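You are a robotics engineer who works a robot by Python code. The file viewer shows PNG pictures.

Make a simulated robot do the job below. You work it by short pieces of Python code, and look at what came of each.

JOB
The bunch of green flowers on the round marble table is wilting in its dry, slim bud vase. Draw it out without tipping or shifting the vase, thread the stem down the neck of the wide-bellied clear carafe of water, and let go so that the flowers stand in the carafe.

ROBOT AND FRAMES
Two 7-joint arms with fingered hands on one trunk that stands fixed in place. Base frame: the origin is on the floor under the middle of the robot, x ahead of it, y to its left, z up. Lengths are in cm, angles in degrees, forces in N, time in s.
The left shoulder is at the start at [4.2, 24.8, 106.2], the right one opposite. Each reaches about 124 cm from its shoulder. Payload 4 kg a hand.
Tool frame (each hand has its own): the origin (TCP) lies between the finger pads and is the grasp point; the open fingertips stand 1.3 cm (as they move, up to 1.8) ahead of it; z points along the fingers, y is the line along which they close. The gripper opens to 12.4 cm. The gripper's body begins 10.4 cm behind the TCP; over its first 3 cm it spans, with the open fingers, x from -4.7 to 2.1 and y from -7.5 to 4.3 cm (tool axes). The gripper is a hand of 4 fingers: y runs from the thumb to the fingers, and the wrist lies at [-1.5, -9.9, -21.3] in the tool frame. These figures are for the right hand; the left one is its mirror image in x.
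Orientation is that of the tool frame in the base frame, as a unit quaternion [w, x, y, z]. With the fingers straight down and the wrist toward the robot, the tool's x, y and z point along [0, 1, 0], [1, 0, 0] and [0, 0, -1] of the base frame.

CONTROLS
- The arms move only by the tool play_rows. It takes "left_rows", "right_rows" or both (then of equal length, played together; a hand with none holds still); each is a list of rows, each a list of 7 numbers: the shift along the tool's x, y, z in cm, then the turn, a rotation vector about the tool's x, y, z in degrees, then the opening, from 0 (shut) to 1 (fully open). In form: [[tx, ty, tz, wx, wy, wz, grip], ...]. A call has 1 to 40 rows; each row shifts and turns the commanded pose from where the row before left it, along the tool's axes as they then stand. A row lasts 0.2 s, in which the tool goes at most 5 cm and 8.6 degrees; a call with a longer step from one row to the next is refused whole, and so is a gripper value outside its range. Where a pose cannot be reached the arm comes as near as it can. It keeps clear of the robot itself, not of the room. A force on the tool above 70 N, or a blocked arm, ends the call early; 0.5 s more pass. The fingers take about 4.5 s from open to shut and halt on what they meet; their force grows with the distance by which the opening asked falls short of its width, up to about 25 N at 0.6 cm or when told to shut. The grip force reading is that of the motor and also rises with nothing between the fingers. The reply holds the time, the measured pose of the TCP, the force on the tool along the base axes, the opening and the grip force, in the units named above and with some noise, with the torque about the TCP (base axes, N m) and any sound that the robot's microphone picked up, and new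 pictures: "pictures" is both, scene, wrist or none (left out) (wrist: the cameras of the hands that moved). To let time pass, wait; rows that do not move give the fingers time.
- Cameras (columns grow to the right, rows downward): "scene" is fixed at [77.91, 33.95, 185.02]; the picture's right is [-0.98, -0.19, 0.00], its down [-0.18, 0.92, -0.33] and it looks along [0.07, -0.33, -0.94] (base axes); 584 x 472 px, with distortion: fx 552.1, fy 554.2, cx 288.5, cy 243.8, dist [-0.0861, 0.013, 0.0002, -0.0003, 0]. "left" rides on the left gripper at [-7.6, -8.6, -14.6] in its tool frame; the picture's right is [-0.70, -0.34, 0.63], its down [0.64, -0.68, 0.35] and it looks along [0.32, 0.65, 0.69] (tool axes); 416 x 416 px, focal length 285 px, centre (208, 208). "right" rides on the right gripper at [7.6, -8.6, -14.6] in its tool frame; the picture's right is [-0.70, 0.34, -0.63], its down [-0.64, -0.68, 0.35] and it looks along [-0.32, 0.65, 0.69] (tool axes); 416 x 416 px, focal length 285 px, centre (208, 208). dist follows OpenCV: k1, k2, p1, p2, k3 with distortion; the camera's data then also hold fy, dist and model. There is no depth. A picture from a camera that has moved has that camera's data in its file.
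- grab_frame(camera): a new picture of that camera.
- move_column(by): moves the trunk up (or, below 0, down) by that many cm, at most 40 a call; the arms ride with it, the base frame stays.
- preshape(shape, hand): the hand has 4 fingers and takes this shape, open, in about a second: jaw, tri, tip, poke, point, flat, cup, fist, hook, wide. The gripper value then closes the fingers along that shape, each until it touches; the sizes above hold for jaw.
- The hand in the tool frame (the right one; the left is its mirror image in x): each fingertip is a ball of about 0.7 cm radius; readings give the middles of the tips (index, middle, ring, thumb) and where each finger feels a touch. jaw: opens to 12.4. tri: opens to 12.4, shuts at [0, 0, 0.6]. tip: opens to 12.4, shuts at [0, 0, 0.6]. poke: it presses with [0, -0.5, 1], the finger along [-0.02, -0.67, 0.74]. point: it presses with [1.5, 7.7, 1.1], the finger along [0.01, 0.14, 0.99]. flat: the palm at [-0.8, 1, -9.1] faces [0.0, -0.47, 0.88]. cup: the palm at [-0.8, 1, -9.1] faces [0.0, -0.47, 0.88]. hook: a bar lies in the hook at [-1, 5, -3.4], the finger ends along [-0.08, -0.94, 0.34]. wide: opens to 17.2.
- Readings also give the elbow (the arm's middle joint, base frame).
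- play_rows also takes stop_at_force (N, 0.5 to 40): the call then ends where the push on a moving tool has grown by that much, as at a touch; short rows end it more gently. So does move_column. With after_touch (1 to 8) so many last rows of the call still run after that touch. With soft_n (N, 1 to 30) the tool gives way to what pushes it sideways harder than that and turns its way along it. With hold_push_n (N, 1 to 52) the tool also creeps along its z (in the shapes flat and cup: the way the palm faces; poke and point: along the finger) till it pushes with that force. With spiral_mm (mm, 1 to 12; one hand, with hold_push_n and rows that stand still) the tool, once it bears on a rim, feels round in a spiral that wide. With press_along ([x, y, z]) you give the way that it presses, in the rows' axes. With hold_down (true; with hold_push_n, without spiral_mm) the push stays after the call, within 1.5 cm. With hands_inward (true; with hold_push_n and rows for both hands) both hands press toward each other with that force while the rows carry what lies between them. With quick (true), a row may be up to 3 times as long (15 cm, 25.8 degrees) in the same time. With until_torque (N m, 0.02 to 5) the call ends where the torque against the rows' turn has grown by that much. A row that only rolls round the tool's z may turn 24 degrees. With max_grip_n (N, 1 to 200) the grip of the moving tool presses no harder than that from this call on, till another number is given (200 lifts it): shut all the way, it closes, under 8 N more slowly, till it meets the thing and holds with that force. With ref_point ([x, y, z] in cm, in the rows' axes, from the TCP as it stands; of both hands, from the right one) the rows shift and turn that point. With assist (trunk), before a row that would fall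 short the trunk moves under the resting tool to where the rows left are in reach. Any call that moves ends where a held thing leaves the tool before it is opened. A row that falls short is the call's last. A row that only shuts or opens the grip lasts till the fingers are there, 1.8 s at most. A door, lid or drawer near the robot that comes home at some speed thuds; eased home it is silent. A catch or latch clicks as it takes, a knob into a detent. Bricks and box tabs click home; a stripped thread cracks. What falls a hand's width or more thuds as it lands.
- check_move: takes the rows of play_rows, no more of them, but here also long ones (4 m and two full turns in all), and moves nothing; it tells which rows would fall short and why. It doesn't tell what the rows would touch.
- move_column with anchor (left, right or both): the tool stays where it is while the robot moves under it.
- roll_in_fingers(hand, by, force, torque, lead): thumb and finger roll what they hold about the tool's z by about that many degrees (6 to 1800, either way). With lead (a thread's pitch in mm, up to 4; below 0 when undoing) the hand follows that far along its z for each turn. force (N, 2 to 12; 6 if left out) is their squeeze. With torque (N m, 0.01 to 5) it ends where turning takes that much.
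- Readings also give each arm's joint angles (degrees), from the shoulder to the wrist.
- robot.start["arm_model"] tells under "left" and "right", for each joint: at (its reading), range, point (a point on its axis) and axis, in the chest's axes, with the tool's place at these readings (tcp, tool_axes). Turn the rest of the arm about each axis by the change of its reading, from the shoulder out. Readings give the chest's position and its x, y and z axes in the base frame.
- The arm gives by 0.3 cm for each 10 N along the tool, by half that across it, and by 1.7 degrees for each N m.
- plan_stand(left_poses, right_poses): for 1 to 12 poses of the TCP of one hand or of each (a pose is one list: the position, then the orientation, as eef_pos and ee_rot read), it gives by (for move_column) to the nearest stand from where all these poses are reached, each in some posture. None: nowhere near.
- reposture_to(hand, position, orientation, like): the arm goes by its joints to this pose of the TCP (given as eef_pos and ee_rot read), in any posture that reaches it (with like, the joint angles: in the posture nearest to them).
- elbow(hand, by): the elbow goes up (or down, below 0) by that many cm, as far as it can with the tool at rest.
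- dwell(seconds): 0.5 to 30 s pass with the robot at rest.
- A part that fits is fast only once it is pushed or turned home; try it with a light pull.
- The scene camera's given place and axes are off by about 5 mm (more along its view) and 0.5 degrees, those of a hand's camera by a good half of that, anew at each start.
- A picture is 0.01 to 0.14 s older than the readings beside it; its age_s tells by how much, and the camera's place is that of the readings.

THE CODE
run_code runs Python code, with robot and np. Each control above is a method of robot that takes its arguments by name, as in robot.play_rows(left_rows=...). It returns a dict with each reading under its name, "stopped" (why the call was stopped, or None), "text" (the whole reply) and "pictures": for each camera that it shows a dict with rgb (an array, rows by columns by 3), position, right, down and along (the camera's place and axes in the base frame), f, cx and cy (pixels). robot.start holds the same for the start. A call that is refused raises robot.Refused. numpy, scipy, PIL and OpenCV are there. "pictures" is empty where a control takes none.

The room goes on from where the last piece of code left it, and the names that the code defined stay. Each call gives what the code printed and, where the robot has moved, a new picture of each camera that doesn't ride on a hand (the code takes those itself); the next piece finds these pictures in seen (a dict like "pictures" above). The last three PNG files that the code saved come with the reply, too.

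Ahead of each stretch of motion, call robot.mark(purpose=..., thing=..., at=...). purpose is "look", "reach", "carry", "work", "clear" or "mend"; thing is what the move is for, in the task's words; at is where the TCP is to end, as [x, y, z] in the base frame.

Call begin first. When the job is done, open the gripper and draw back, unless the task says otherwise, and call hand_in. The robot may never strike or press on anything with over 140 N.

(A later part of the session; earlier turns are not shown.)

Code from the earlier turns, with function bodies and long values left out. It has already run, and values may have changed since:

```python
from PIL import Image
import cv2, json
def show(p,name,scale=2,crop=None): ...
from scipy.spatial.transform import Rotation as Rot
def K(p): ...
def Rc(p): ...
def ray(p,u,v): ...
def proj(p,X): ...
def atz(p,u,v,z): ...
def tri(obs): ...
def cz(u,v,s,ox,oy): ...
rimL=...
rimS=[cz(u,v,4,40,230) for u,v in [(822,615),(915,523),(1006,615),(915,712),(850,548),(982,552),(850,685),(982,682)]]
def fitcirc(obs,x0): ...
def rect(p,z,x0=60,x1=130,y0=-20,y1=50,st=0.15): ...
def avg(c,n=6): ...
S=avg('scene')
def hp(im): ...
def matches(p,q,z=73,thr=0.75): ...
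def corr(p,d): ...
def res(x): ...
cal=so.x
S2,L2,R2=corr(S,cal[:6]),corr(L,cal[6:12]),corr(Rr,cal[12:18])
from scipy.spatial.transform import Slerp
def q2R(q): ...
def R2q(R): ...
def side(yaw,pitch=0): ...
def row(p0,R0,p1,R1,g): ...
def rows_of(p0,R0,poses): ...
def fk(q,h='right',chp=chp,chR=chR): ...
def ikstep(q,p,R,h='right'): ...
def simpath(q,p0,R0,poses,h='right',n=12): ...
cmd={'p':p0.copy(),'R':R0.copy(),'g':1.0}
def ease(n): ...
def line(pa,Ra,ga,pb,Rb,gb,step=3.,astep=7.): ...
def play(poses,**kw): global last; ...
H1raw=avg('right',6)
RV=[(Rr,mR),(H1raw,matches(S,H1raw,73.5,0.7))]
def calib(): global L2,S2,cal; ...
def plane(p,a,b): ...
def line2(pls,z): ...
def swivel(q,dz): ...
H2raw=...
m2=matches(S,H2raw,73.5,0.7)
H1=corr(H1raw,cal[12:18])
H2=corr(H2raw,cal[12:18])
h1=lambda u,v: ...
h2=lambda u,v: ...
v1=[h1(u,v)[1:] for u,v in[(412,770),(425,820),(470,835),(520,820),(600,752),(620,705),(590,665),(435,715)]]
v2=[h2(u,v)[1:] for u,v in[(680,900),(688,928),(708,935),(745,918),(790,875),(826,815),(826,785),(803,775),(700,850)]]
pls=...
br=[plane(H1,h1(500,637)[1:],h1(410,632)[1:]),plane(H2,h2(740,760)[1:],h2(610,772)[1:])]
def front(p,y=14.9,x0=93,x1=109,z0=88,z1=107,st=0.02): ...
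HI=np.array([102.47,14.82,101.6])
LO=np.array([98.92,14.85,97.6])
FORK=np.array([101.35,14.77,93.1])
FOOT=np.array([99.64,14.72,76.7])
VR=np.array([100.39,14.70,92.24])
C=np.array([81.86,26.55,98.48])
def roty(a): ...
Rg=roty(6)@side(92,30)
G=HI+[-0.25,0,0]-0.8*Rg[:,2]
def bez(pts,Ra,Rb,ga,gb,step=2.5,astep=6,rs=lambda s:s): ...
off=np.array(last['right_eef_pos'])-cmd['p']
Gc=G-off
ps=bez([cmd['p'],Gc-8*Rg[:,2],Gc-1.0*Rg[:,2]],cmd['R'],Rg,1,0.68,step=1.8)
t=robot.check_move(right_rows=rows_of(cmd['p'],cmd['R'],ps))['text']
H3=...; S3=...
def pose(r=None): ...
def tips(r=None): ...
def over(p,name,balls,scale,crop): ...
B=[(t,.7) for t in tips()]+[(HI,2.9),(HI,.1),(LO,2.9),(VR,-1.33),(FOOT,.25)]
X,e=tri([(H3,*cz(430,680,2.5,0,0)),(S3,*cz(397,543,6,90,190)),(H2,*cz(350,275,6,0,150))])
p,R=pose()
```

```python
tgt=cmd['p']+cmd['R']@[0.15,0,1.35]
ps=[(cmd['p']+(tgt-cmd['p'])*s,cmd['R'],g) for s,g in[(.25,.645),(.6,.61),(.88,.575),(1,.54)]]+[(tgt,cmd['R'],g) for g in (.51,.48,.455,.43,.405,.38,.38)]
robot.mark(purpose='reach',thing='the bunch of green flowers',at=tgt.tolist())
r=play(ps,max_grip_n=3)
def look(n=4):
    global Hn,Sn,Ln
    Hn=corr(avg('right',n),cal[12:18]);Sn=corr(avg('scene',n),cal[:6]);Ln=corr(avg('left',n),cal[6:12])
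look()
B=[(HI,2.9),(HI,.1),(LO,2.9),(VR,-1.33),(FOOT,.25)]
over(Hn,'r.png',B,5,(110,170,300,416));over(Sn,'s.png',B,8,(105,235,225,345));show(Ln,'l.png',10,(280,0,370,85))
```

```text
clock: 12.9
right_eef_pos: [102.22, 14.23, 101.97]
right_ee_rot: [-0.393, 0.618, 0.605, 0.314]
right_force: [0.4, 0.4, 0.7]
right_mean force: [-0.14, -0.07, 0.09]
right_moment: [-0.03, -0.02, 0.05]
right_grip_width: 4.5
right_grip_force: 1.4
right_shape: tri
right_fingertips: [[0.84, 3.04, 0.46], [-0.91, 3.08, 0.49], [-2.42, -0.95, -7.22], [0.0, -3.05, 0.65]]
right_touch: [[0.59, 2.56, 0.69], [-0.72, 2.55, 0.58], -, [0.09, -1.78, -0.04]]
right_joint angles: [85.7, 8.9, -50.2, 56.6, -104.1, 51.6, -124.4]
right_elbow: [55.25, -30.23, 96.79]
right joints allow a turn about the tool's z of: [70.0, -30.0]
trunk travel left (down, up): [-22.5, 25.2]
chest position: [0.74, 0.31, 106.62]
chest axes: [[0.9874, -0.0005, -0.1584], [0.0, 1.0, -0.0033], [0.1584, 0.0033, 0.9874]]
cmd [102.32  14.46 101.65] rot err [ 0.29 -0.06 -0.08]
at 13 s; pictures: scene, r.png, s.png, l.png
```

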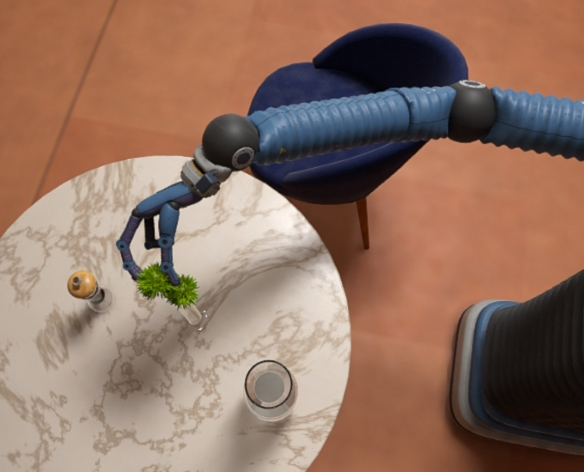

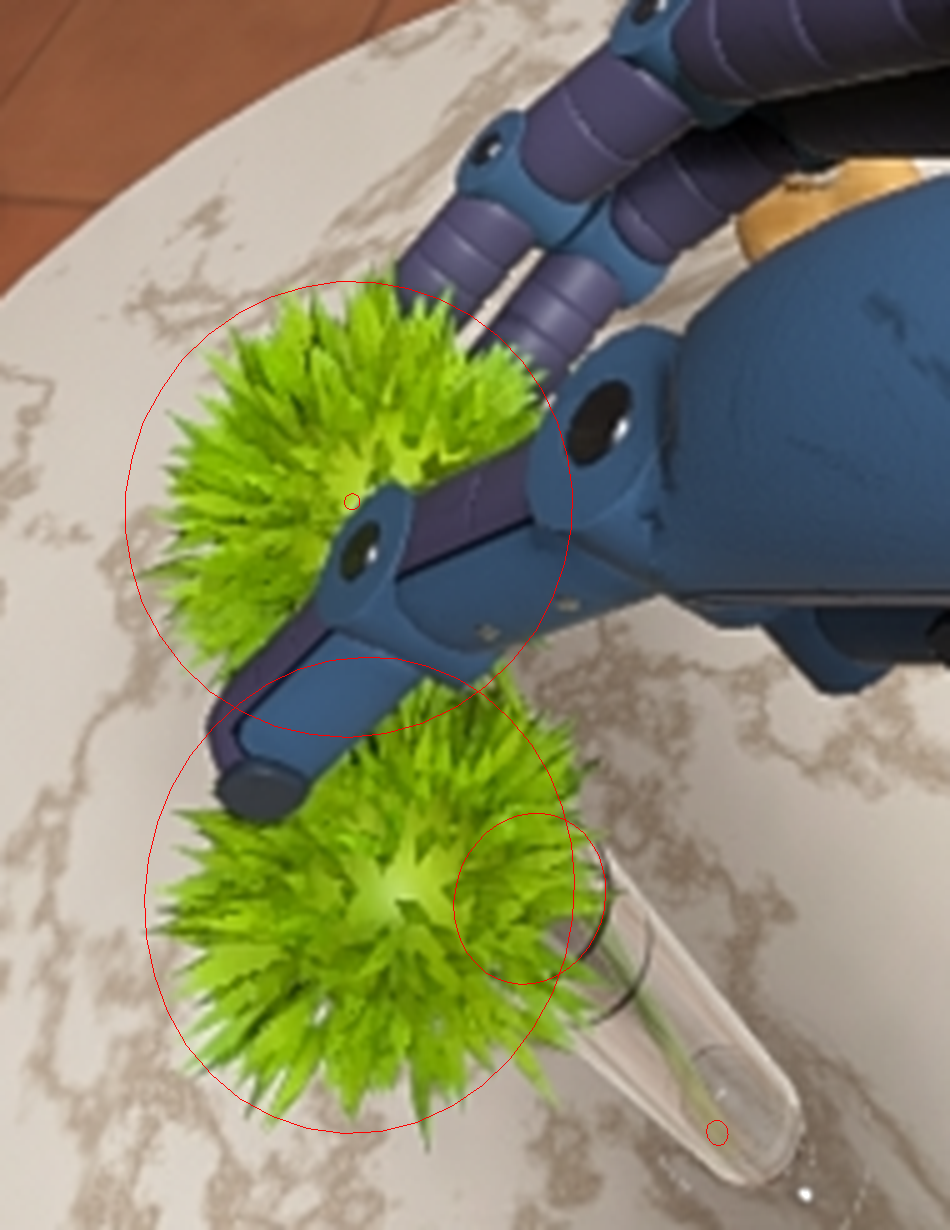

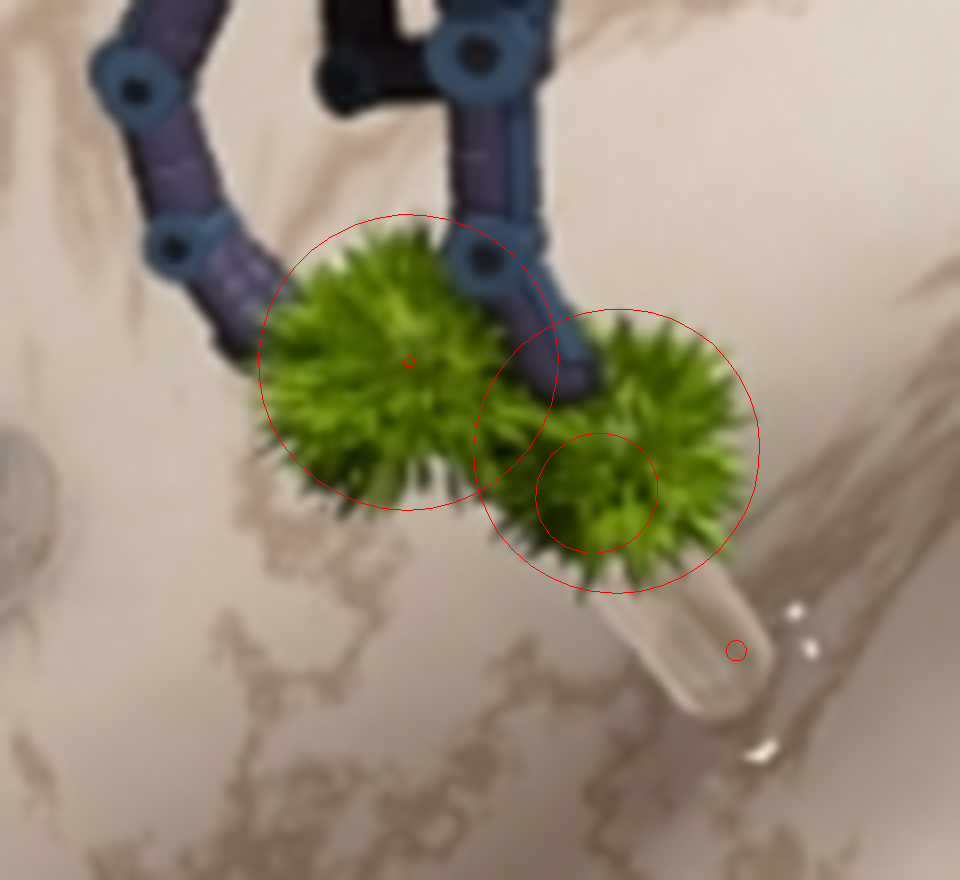

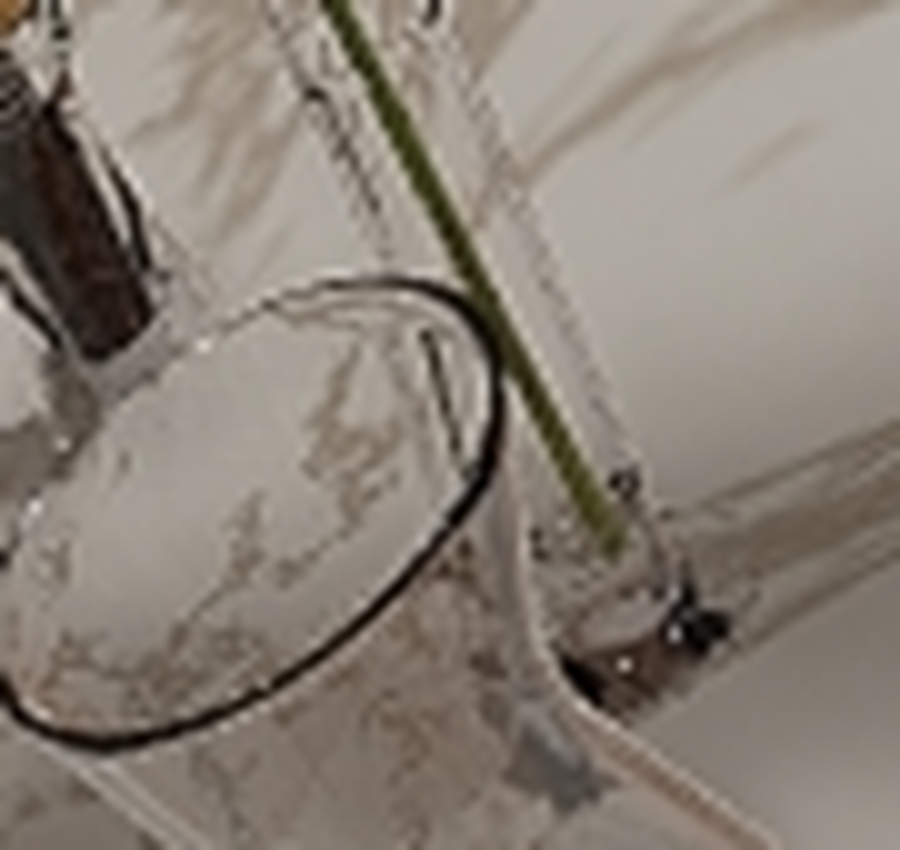

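```python
pg,Rg_m=pose();cg=cmd['p'].copy();Rcg=cmd['R'].copy()
inT={k:Rg_m.T@(v-pg) for k,v in dict(HI=HI,LO=LO,FORK=FORK,FOOT=FOOT).items()}
M=np.array([100.42,14.7,84.5]);dg=cg-pg
def lifted(h,a): return (M+roty(-a)@(pg-M)+[0,0,h]+dg,roty(-a)@Rcg,0.31)
ps=[(cg,Rcg,.34),(cg,Rcg,.31)]+[lifted(h,a) for h,a in[(.25,.3),(.8,1.1),(1.6,2.1),(2.7,3.1),(3.8,3.8),(4.6,4),(5,4)]]
robot.mark(purpose='work',thing='the green flowers, drawn out of the bud vase',at=lifted(24,4)[0].tolist())
r=play(ps,max_grip_n=3)
def flower():
    p,R=pose();return {k:p+R@v for k,v in inT.items()}
def views():
    look();F=flower();print(F)
    B=[(F['HI'],2.2),(F['LO'],2.2),(VR,-1.33),(F['FOOT'],.3),(F['FORK'],.3),(C,-3.6)]
    over(Hn,'r.png',B,4,(110,170,330,416));over(Sn,'s.png',B,5,(105,225,325,435));over(Ln,'l.png',B,6,(250,0,400,175))
views()
```

```text
clock: 15.2
right_eef_pos: [100.89, 14.39, 106.87]
right_ee_rot: [-0.372, 0.607, 0.617, 0.336]
right_force: [-0.3, -0.8, 0.3]
right_moment: [0.03, 0.0, 0.02]
right_grip_width: 4.39
right_grip_force: 3.3
right_shape: tri
right_fingertips: [[0.92, 2.99, 0.51], [-0.91, 3.08, 0.49], [-2.46, -0.86, -7.24], [0.05, -2.92, 0.74]]
right_touch: [[0.72, 2.51, 0.55], [-0.64, 2.66, 0.68], -, [0.09, -1.82, 0.03]]
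right_joint angles: [87.7, 10.2, -50.6, 60.5, -106.0, 51.1, -121.9]
right_elbow: [55.37, -30.97, 98.27]
right joints allow a turn about the tool's z of: [80.0, -30.0]
trunk travel left (down, up): [-22.5, 25.2]
chest position: [0.74, 0.3, 106.62]
chest axes: [[0.9874, -0.0005, -0.1584], [0.0, 1.0, -0.0033], [0.1584, 0.0032, 0.9874]]
cmd [101.09  14.46 106.73] rot err [0.2  0.06 0.02]
{'HI': array([101.17,  14.98, 106.52]), 'LO': array([ 97.9 ,  15.03, 102.28]), 'FORK': array([100.63,  14.95,  97.96]), 'FOOT': array([100.06,  14.93,  81.48])}
at 15 s; pictures: scene, r.png, s.png, l.png
```

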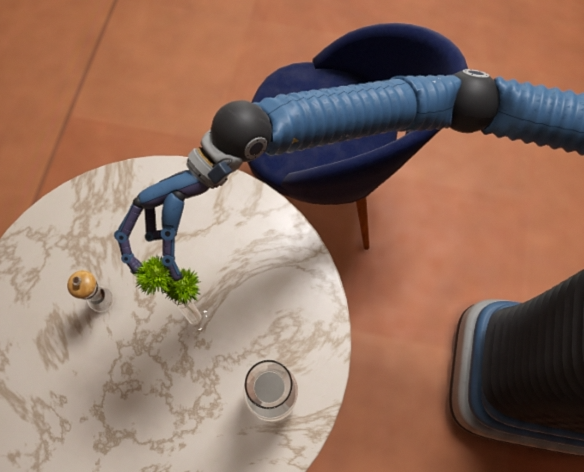

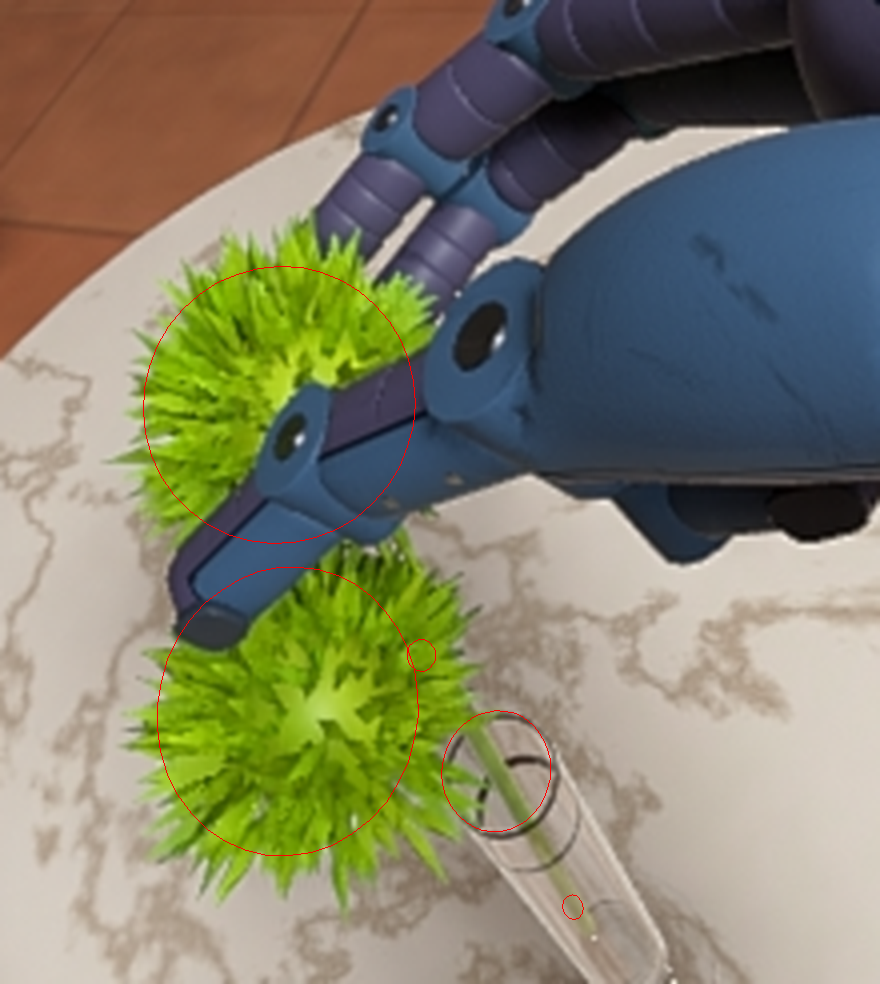

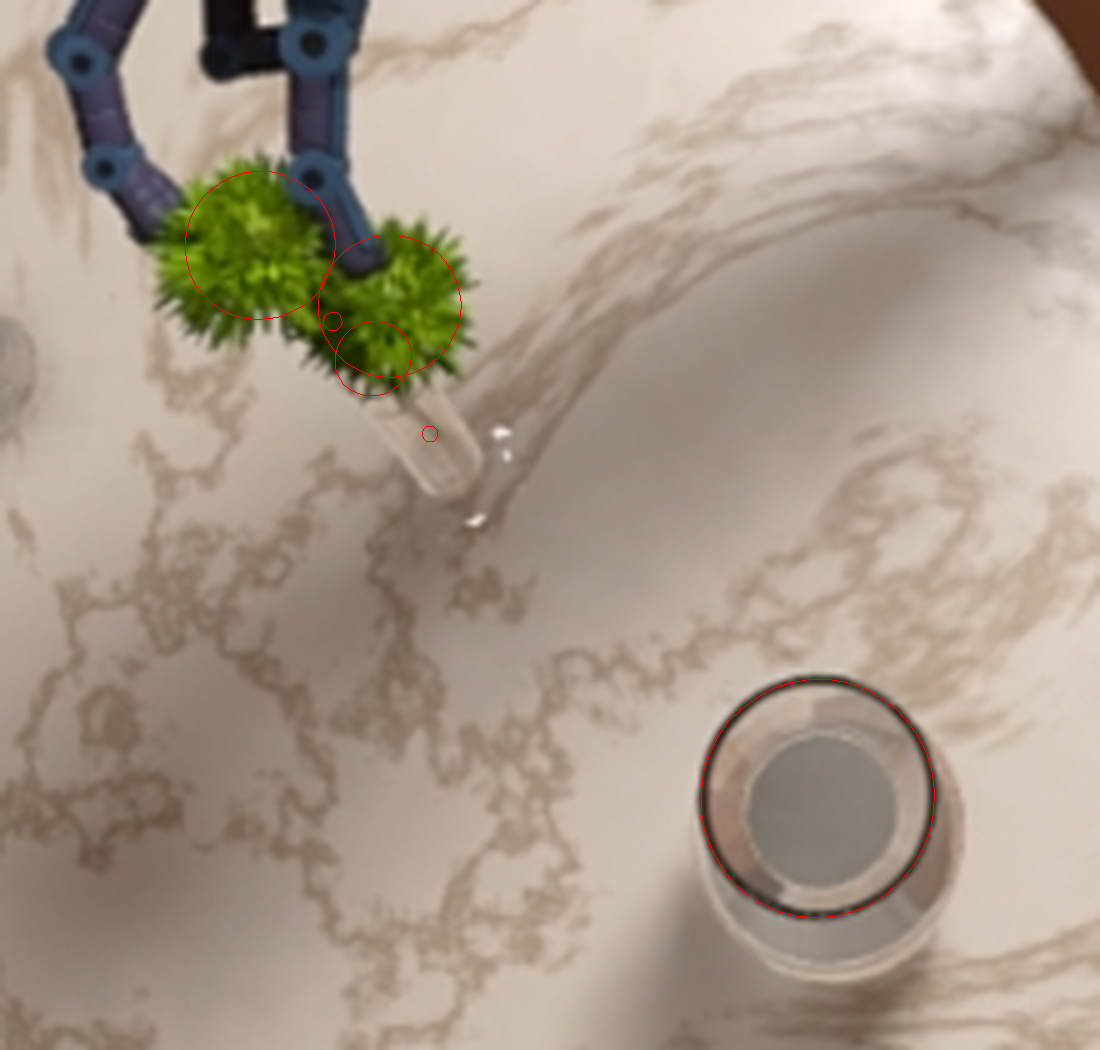

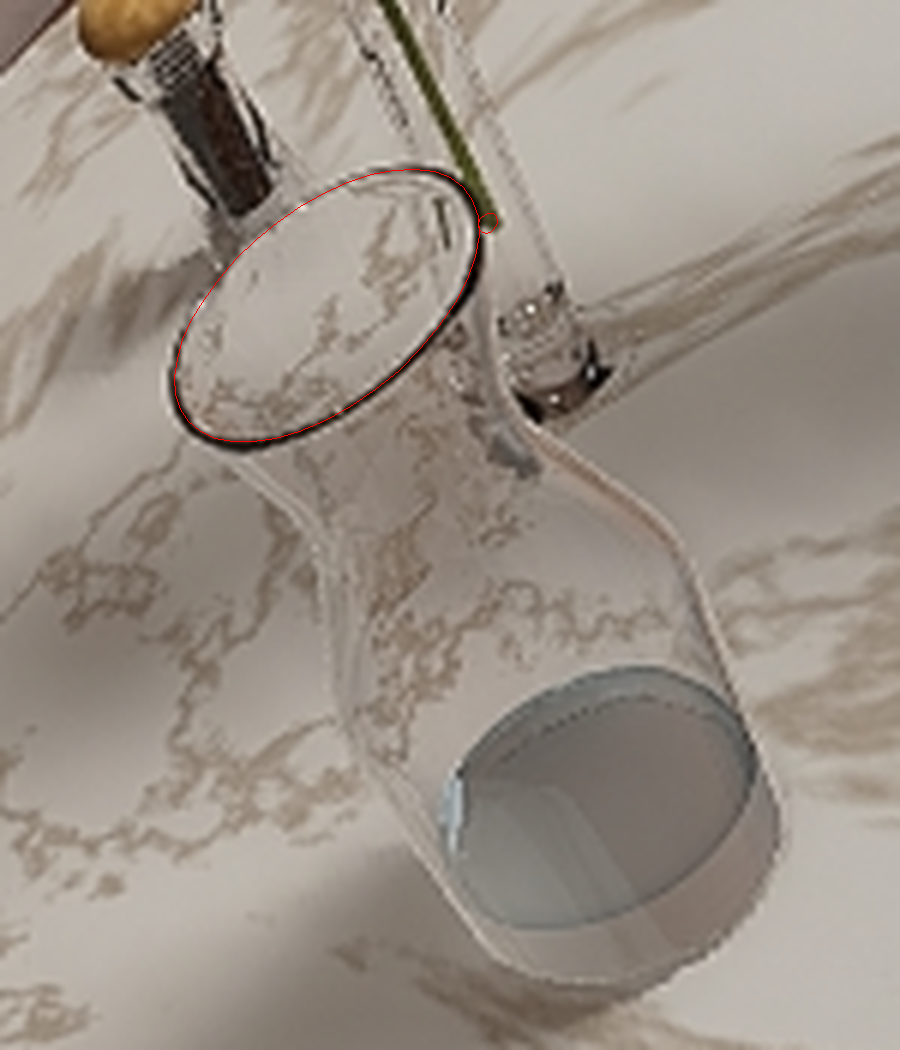

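```python
F=flower();f0=F['FOOT'];d0=cmd['p']-f0
from math import comb
def bz(pts,n=200):
    pts=np.array(pts,float);k=len(pts)-1;t=np.linspace(0,1,n)
    return sum(comb(k,i)*(t**i*(1-t)**(k-i))[:,None]*pts[i] for i in range(k+1))
f1=np.array([100.3,14.85,94.5]);f2=np.array([C[0]+0.7,C[1],101.0])
c=np.vstack([bz([f0,f1]),bz([f1,f1+[0,0,8.5],[89,22.8,103.5],f2])[1:]])
s=np.r_[0,np.cumsum(np.linalg.norm(np.diff(c,axis=0),axis=1))]
steps=[.5,1.1]+[1.6]*7+[2,2.4]+[2.7]*7+[2.2,1.4,.6];steps=np.array(steps);steps[9:]*=(s[-1]-steps[:9].sum())/steps[9:].sum()
ps=[(np.array([np.interp(e,s,c[:,k]) for k in range(3)])+d0,cmd['R'],0.31) for e in np.cumsum(steps)]
print(np.array([p-d0 for p,_,_ in ps]))
t=robot.check_move(right_rows=rows_of(cmd['p'],cmd['R'],ps+[(ps[-1][0]+[0.7,0,-26],cmd['R'],.31)]))['text'];print(t)
if t.startswith('every'):
    robot.mark(purpose='carry',thing='the green flowers, out of the vase and over the carafe',at=ps[-1][0].tolist())
    r=play(ps,max_grip_n=3);views()
```

```text
[[100.07  14.93  81.98]
 [100.09  14.92  83.08]
 [100.12  14.91  84.68]
 [100.15  14.9   86.28]
 [100.18  14.89  87.88]
 [100.21  14.88  89.48]
 [100.24  14.87  91.08]
 [100.27  14.86  92.68]
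 [100.3   14.85  94.28]
 [100.15  14.96  96.13]
 [ 99.41  15.47  98.15]
 [ 97.95  16.49  99.91]
 [ 96.13  17.74 101.08]
 [ 94.14  19.09 101.8 ]
 [ 92.08  20.48 102.19]
 [ 90.    21.87 102.31]
 [ 87.9   23.24 102.22]
 [ 85.8   24.58 101.92]
 [ 84.09  25.63 101.51]
 [ 83.02  26.28 101.17]
 [ 82.56  26.55 101.  ]]
every row is in reach
right fingertips at the last pose, as now bent (base frame): [[87.1, 26.9, 100.9], [87.2, 26.0, 99.3], [83.6, 18.4, 102.1], [81.2, 26.4, 100.2]]
clock: 19.8
right_eef_pos: [83.41, 25.91, 126.56]
right_ee_rot: [-0.372, 0.607, 0.617, 0.336]
right_force: [-0.1, 0.7, -0.2]
right_moment: [0.02, -0.02, 0.02]
right_grip_width: 4.39
right_grip_force: 3.2
right_shape: tri
right_fingertips: [[0.92, 2.99, 0.51], [-0.91, 3.08, 0.49], [-2.46, -0.86, -7.24], [0.05, -2.92, 0.74]]
right_touch: [[0.72, 2.5, 0.61], [-0.7, 2.59, 0.6], -, [0.1, -1.83, -0.02]]
right_joint angles: [99.4, 8.1, -53.4, 78.7, -114.6, 62.4, -92.3]
right_elbow: [55.76, -29.1, 108.83]
right joints allow a turn about the tool's z of: [120.0, -50.0]
trunk travel left (down, up): [-22.5, 25.2]
chest position: [0.72, 0.35, 106.6]
chest axes: [[0.9874, -0.0006, -0.1584], [0.0, 1.0, -0.0038], [0.1584, 0.0037, 0.9874]]
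cmd [ 83.6   26.08 126.25] rot err [0.2  0.06 0.02]
{'HI': array([ 83.69,  26.5 , 126.21]), 'LO': array([ 80.42,  26.55, 121.97]), 'FORK': array([ 83.15,  26.47, 117.65]), 'FOOT': array([ 82.58,  26.45, 101.17])}
at 20 s; pictures: scene, r.png, s.png, l.png
```

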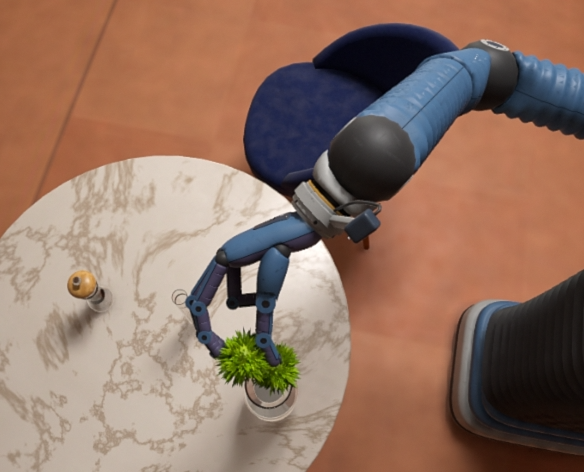

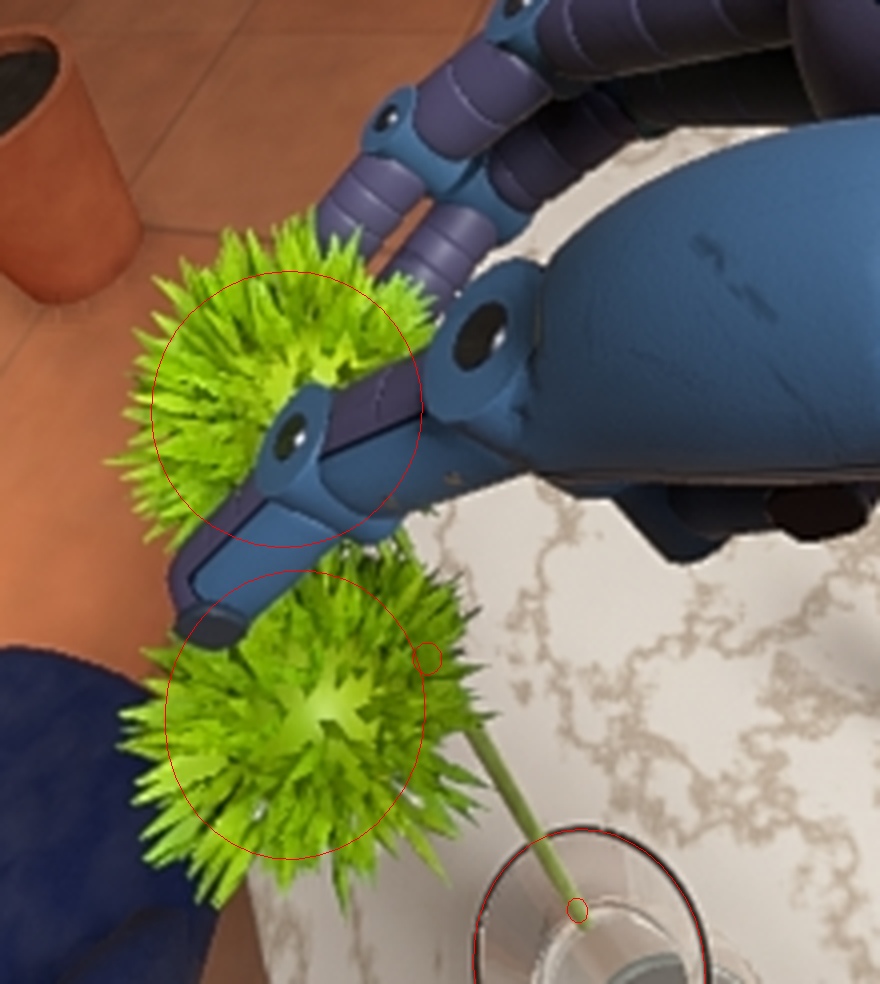

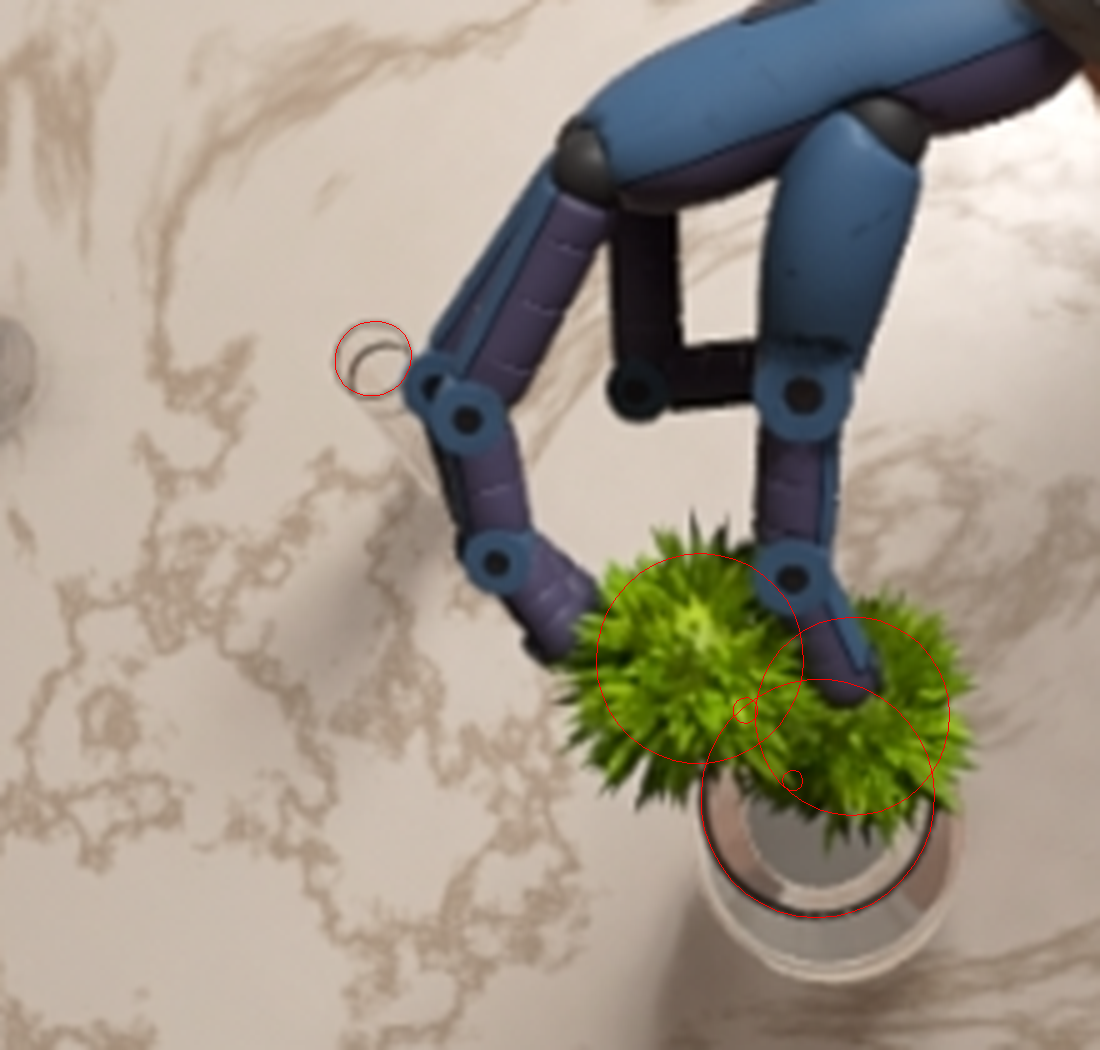

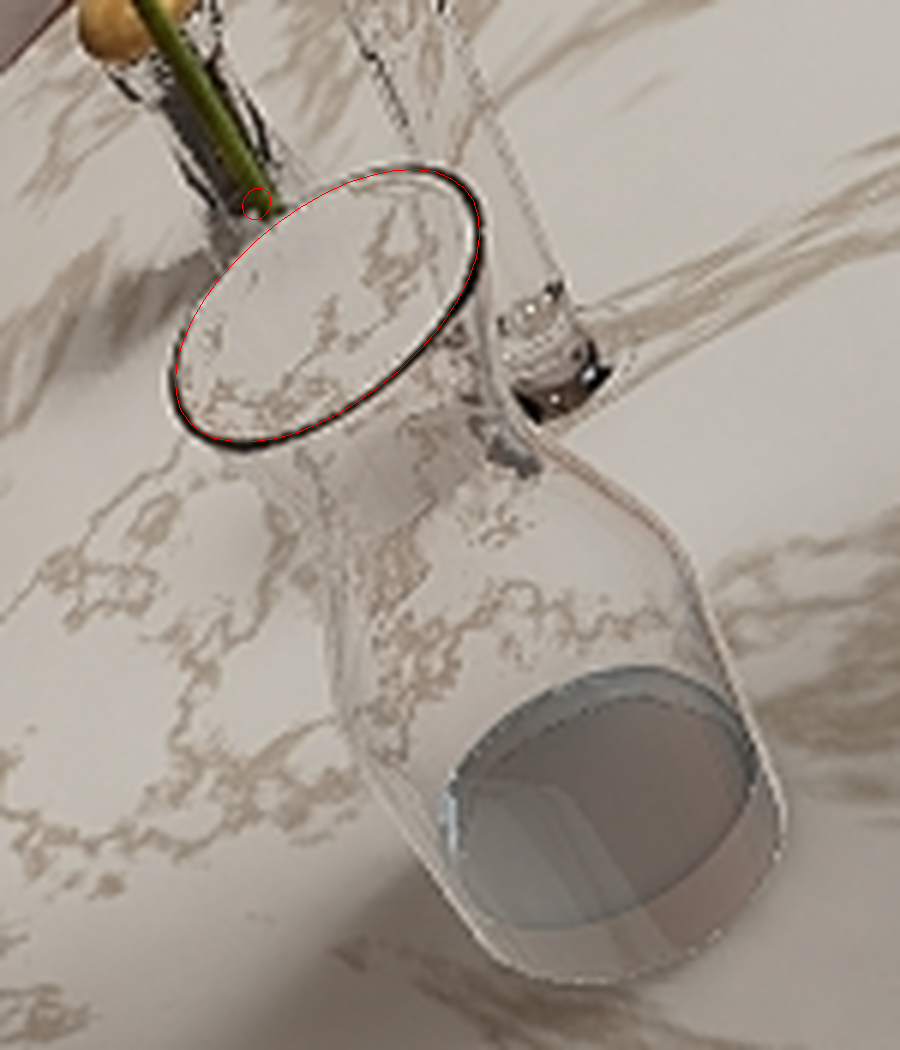

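```python
X,e=tri([(Hn,*cz(585,925,4,110,170)),(Ln,*cz(272,215,6,250,0))]);print('foot',X,e)
p,R=pose();inT['FOOT']=R.T@(X-p)
F=flower();tgt=cmd['p']+np.array([C[0]-0.9,C[1],98.6])-F['LO']
robot.mark(purpose='carry',thing='the green flowers, stem down the neck of the carafe',at=(tgt+[0.2,0,-2.4]).tolist())
r=play(line(cmd['p'],cmd['R'],.31,tgt,cmd['R'],.31,step=1.9),max_grip_n=3);views()
```

```text
foot [ 82.38  26.29 100.76] [0.06, 0.06]
clock: 23.1
right_eef_pos: [84.07, 25.75, 103.01]
right_ee_rot: [-0.372, 0.607, 0.617, 0.336]
right_force: [0.1, -1.1, 1.2]
right_moment: [0.01, 0.02, 0.05]
right_grip_width: 4.32
right_grip_force: 3.5
right_shape: tri
right_fingertips: [[0.91, 2.96, 0.41], [-0.91, 3.08, 0.49], [-2.46, -0.86, -7.24], [0.11, -2.85, 0.69]]
right_touch: [[0.77, 2.51, 0.57], [-0.67, 2.57, 0.53], -, [0.08, -1.79, 0.1]]
right_joint angles: [82.7, 12.6, -59.1, 87.8, -125.7, 51.9, -90.4]
right_elbow: [54.5, -33.28, 93.5]
right joints allow a turn about the tool's z of: [300.0, -40.0]
trunk travel left (down, up): [-22.5, 25.2]
chest position: [0.71, 0.36, 106.67]
chest axes: [[0.9875, -0.0006, -0.1574], [0.0, 1.0, -0.0035], [0.1574, 0.0034, 0.9875]]
cmd [ 84.14  26.08 102.88] rot err [0.2  0.06 0.02]
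{'HI': array([ 84.35,  26.34, 102.66]), 'LO': array([81.08, 26.39, 98.42]), 'FORK': array([83.81, 26.31, 94.1 ]), 'FOOT': array([83.04, 26.13, 77.21])}
at 23 s; pictures: scene, r.png, s.png, l.png
```

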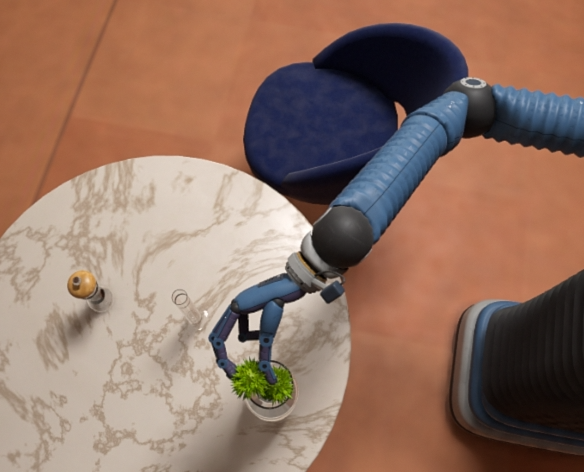

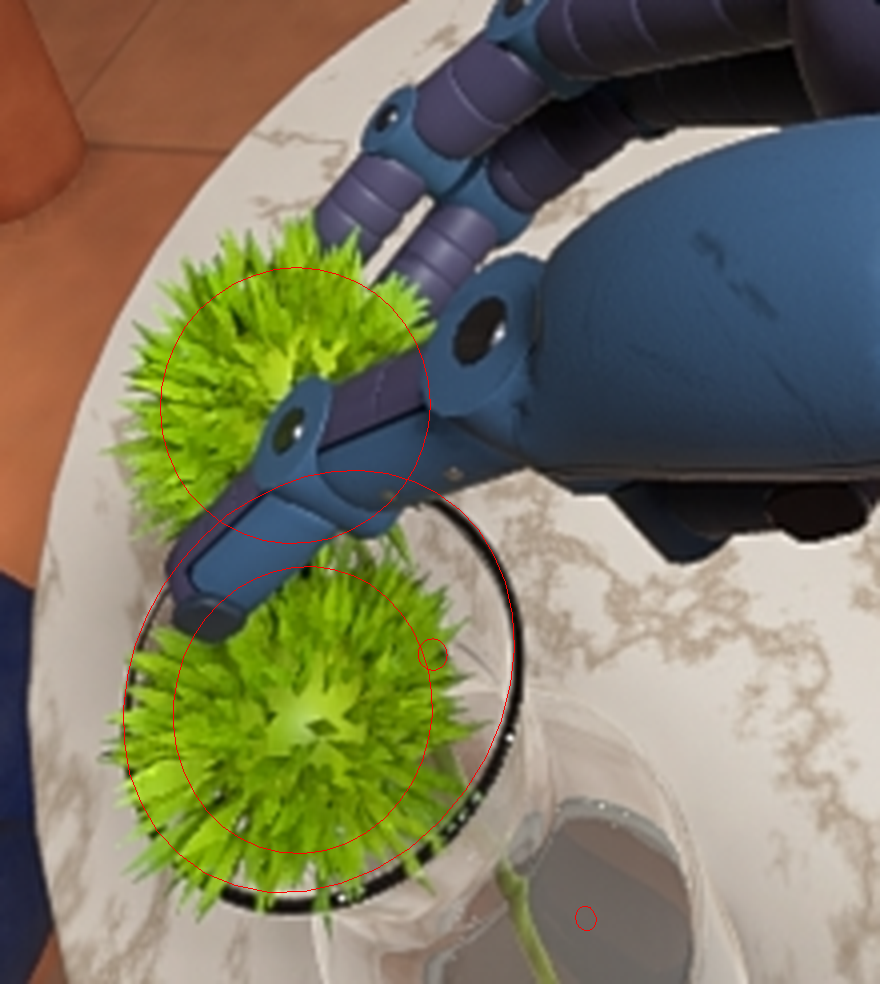

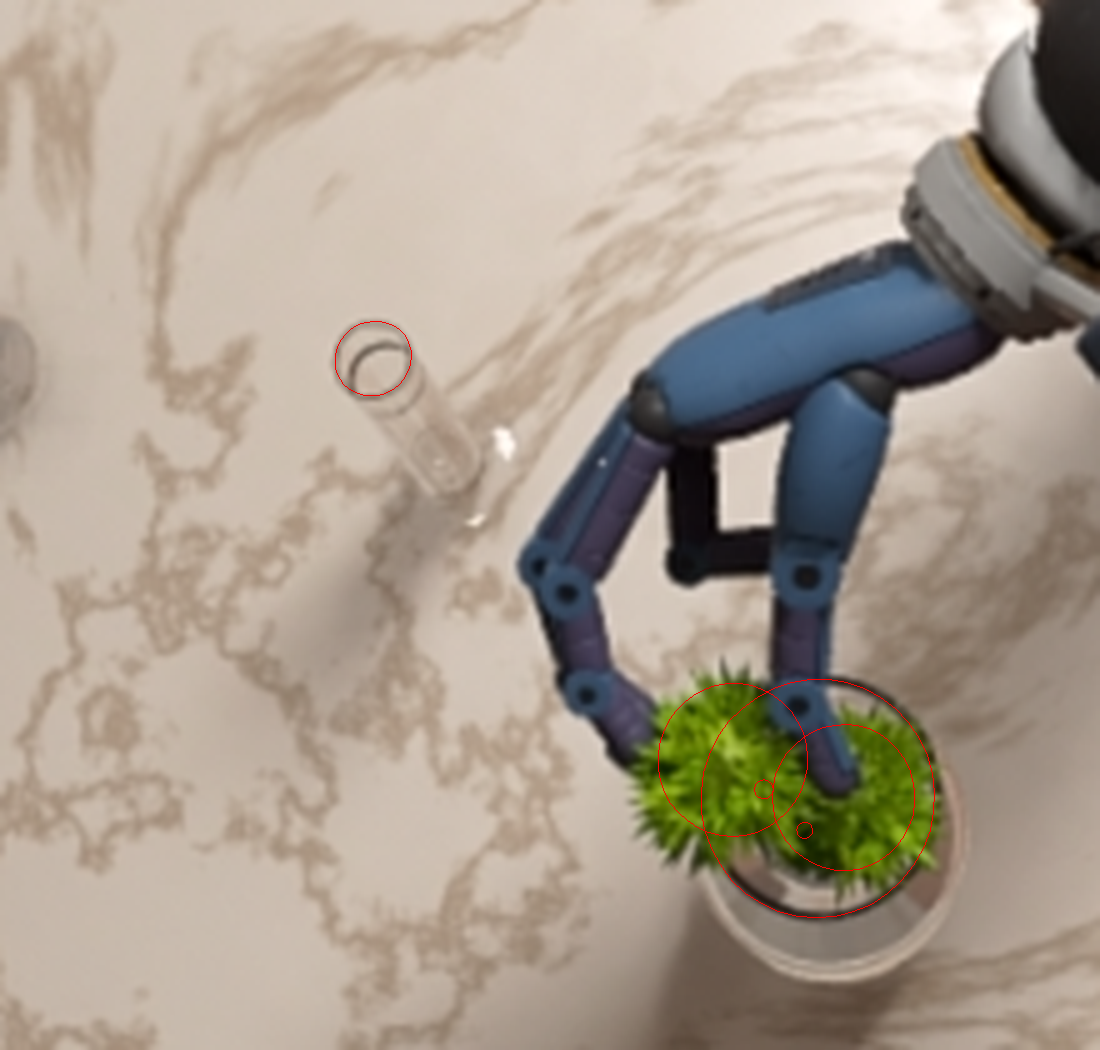

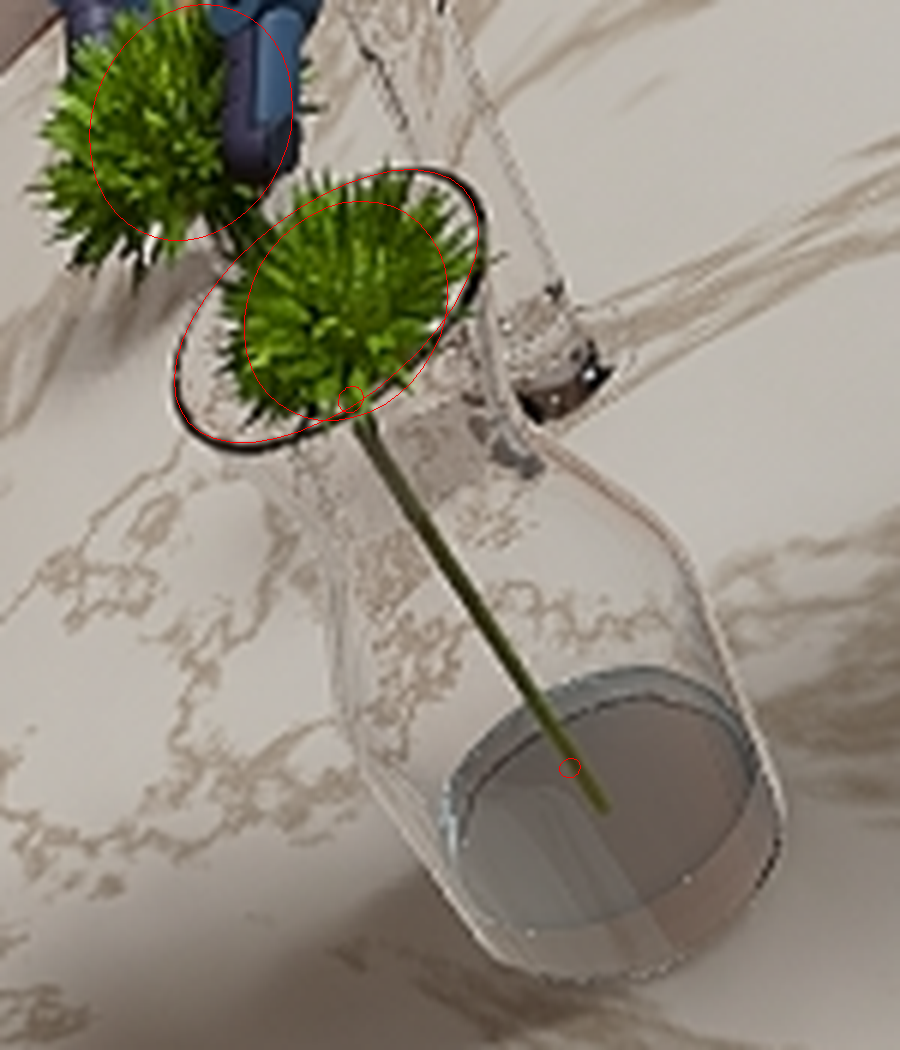

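```python
rs=[robot.grab_frame(camera='left') for i in range(12)]
print([k for k in rs[0].keys()])
if 'right_force' in rs[0]: print(np.mean([r['right_force'] for r in rs],0),np.round(np.mean([r['right_moment'] for r in rs],0),3))
look(8)
show(Hn,'r.png',2.5)
def sect(p,hw=7,z0=71,z1=106,st=0.03):
    d=C-p['position'];d[2]=0;d/=np.linalg.norm(d);e=np.array([d[1],-d[0],0])
    xs=np.arange(-hw,hw,st);zs=np.arange(z1,z0,-st);X,Z=np.meshgrid(xs,zs)
    W=np.c_[C[0]+e[0]*X.ravel(),C[1]+e[1]*X.ravel(),Z.ravel()]
    uv=proj(p,W).reshape(X.shape+(2,)).astype(np.float32)
    im=cv2.remap(np.asarray(p['rgb']).astype(np.uint8),uv[...,0],uv[...,1],cv2.INTER_CUBIC)
    for x in range(-hw+1,hw):
        cv2.putText(im,str(x),(int((x+hw)/st)-6,12),0,.4,(255,255,255))
        for z in range(z0+1,z1): cv2.circle(im,(int((x+hw)/st),int((z1-z)/st)),1,(0,0,255),-1)
    for z in range(z0+1,z1): cv2.putText(im,str(z),(2,int((z1-z)/st)+4),0,.4,(255,255,255))
    return im
Image.fromarray(np.hstack([sect(L2),sect(Ln),sect(H1)])).save('f.png')
show(Sn,'s.png',11,(220,345,310,430))
F=flower();Lf=np.linalg.norm(F['HI']-F['FOOT'])
for z in (76,76.5,77,77.5,78): X=atz(Ln,*cz(605,810,6,250,0),z);print(X,np.linalg.norm(X-F['HI'])-Lf)
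```

```text
['stopped', 'text', 'taken', 'pictures']
[81.73 26.2  76.  ] 1.3038858157523237
[81.37 26.31 76.5 ] 0.8435726082421979
[81.02 26.42 77.  ] 0.39007233242087125
[80.67 26.53 77.5 ] -0.05625048431283375
[80.31 26.65 78.  ] -0.4950112520265755
at 23 s; pictures: r.png, f.png, s.png
```

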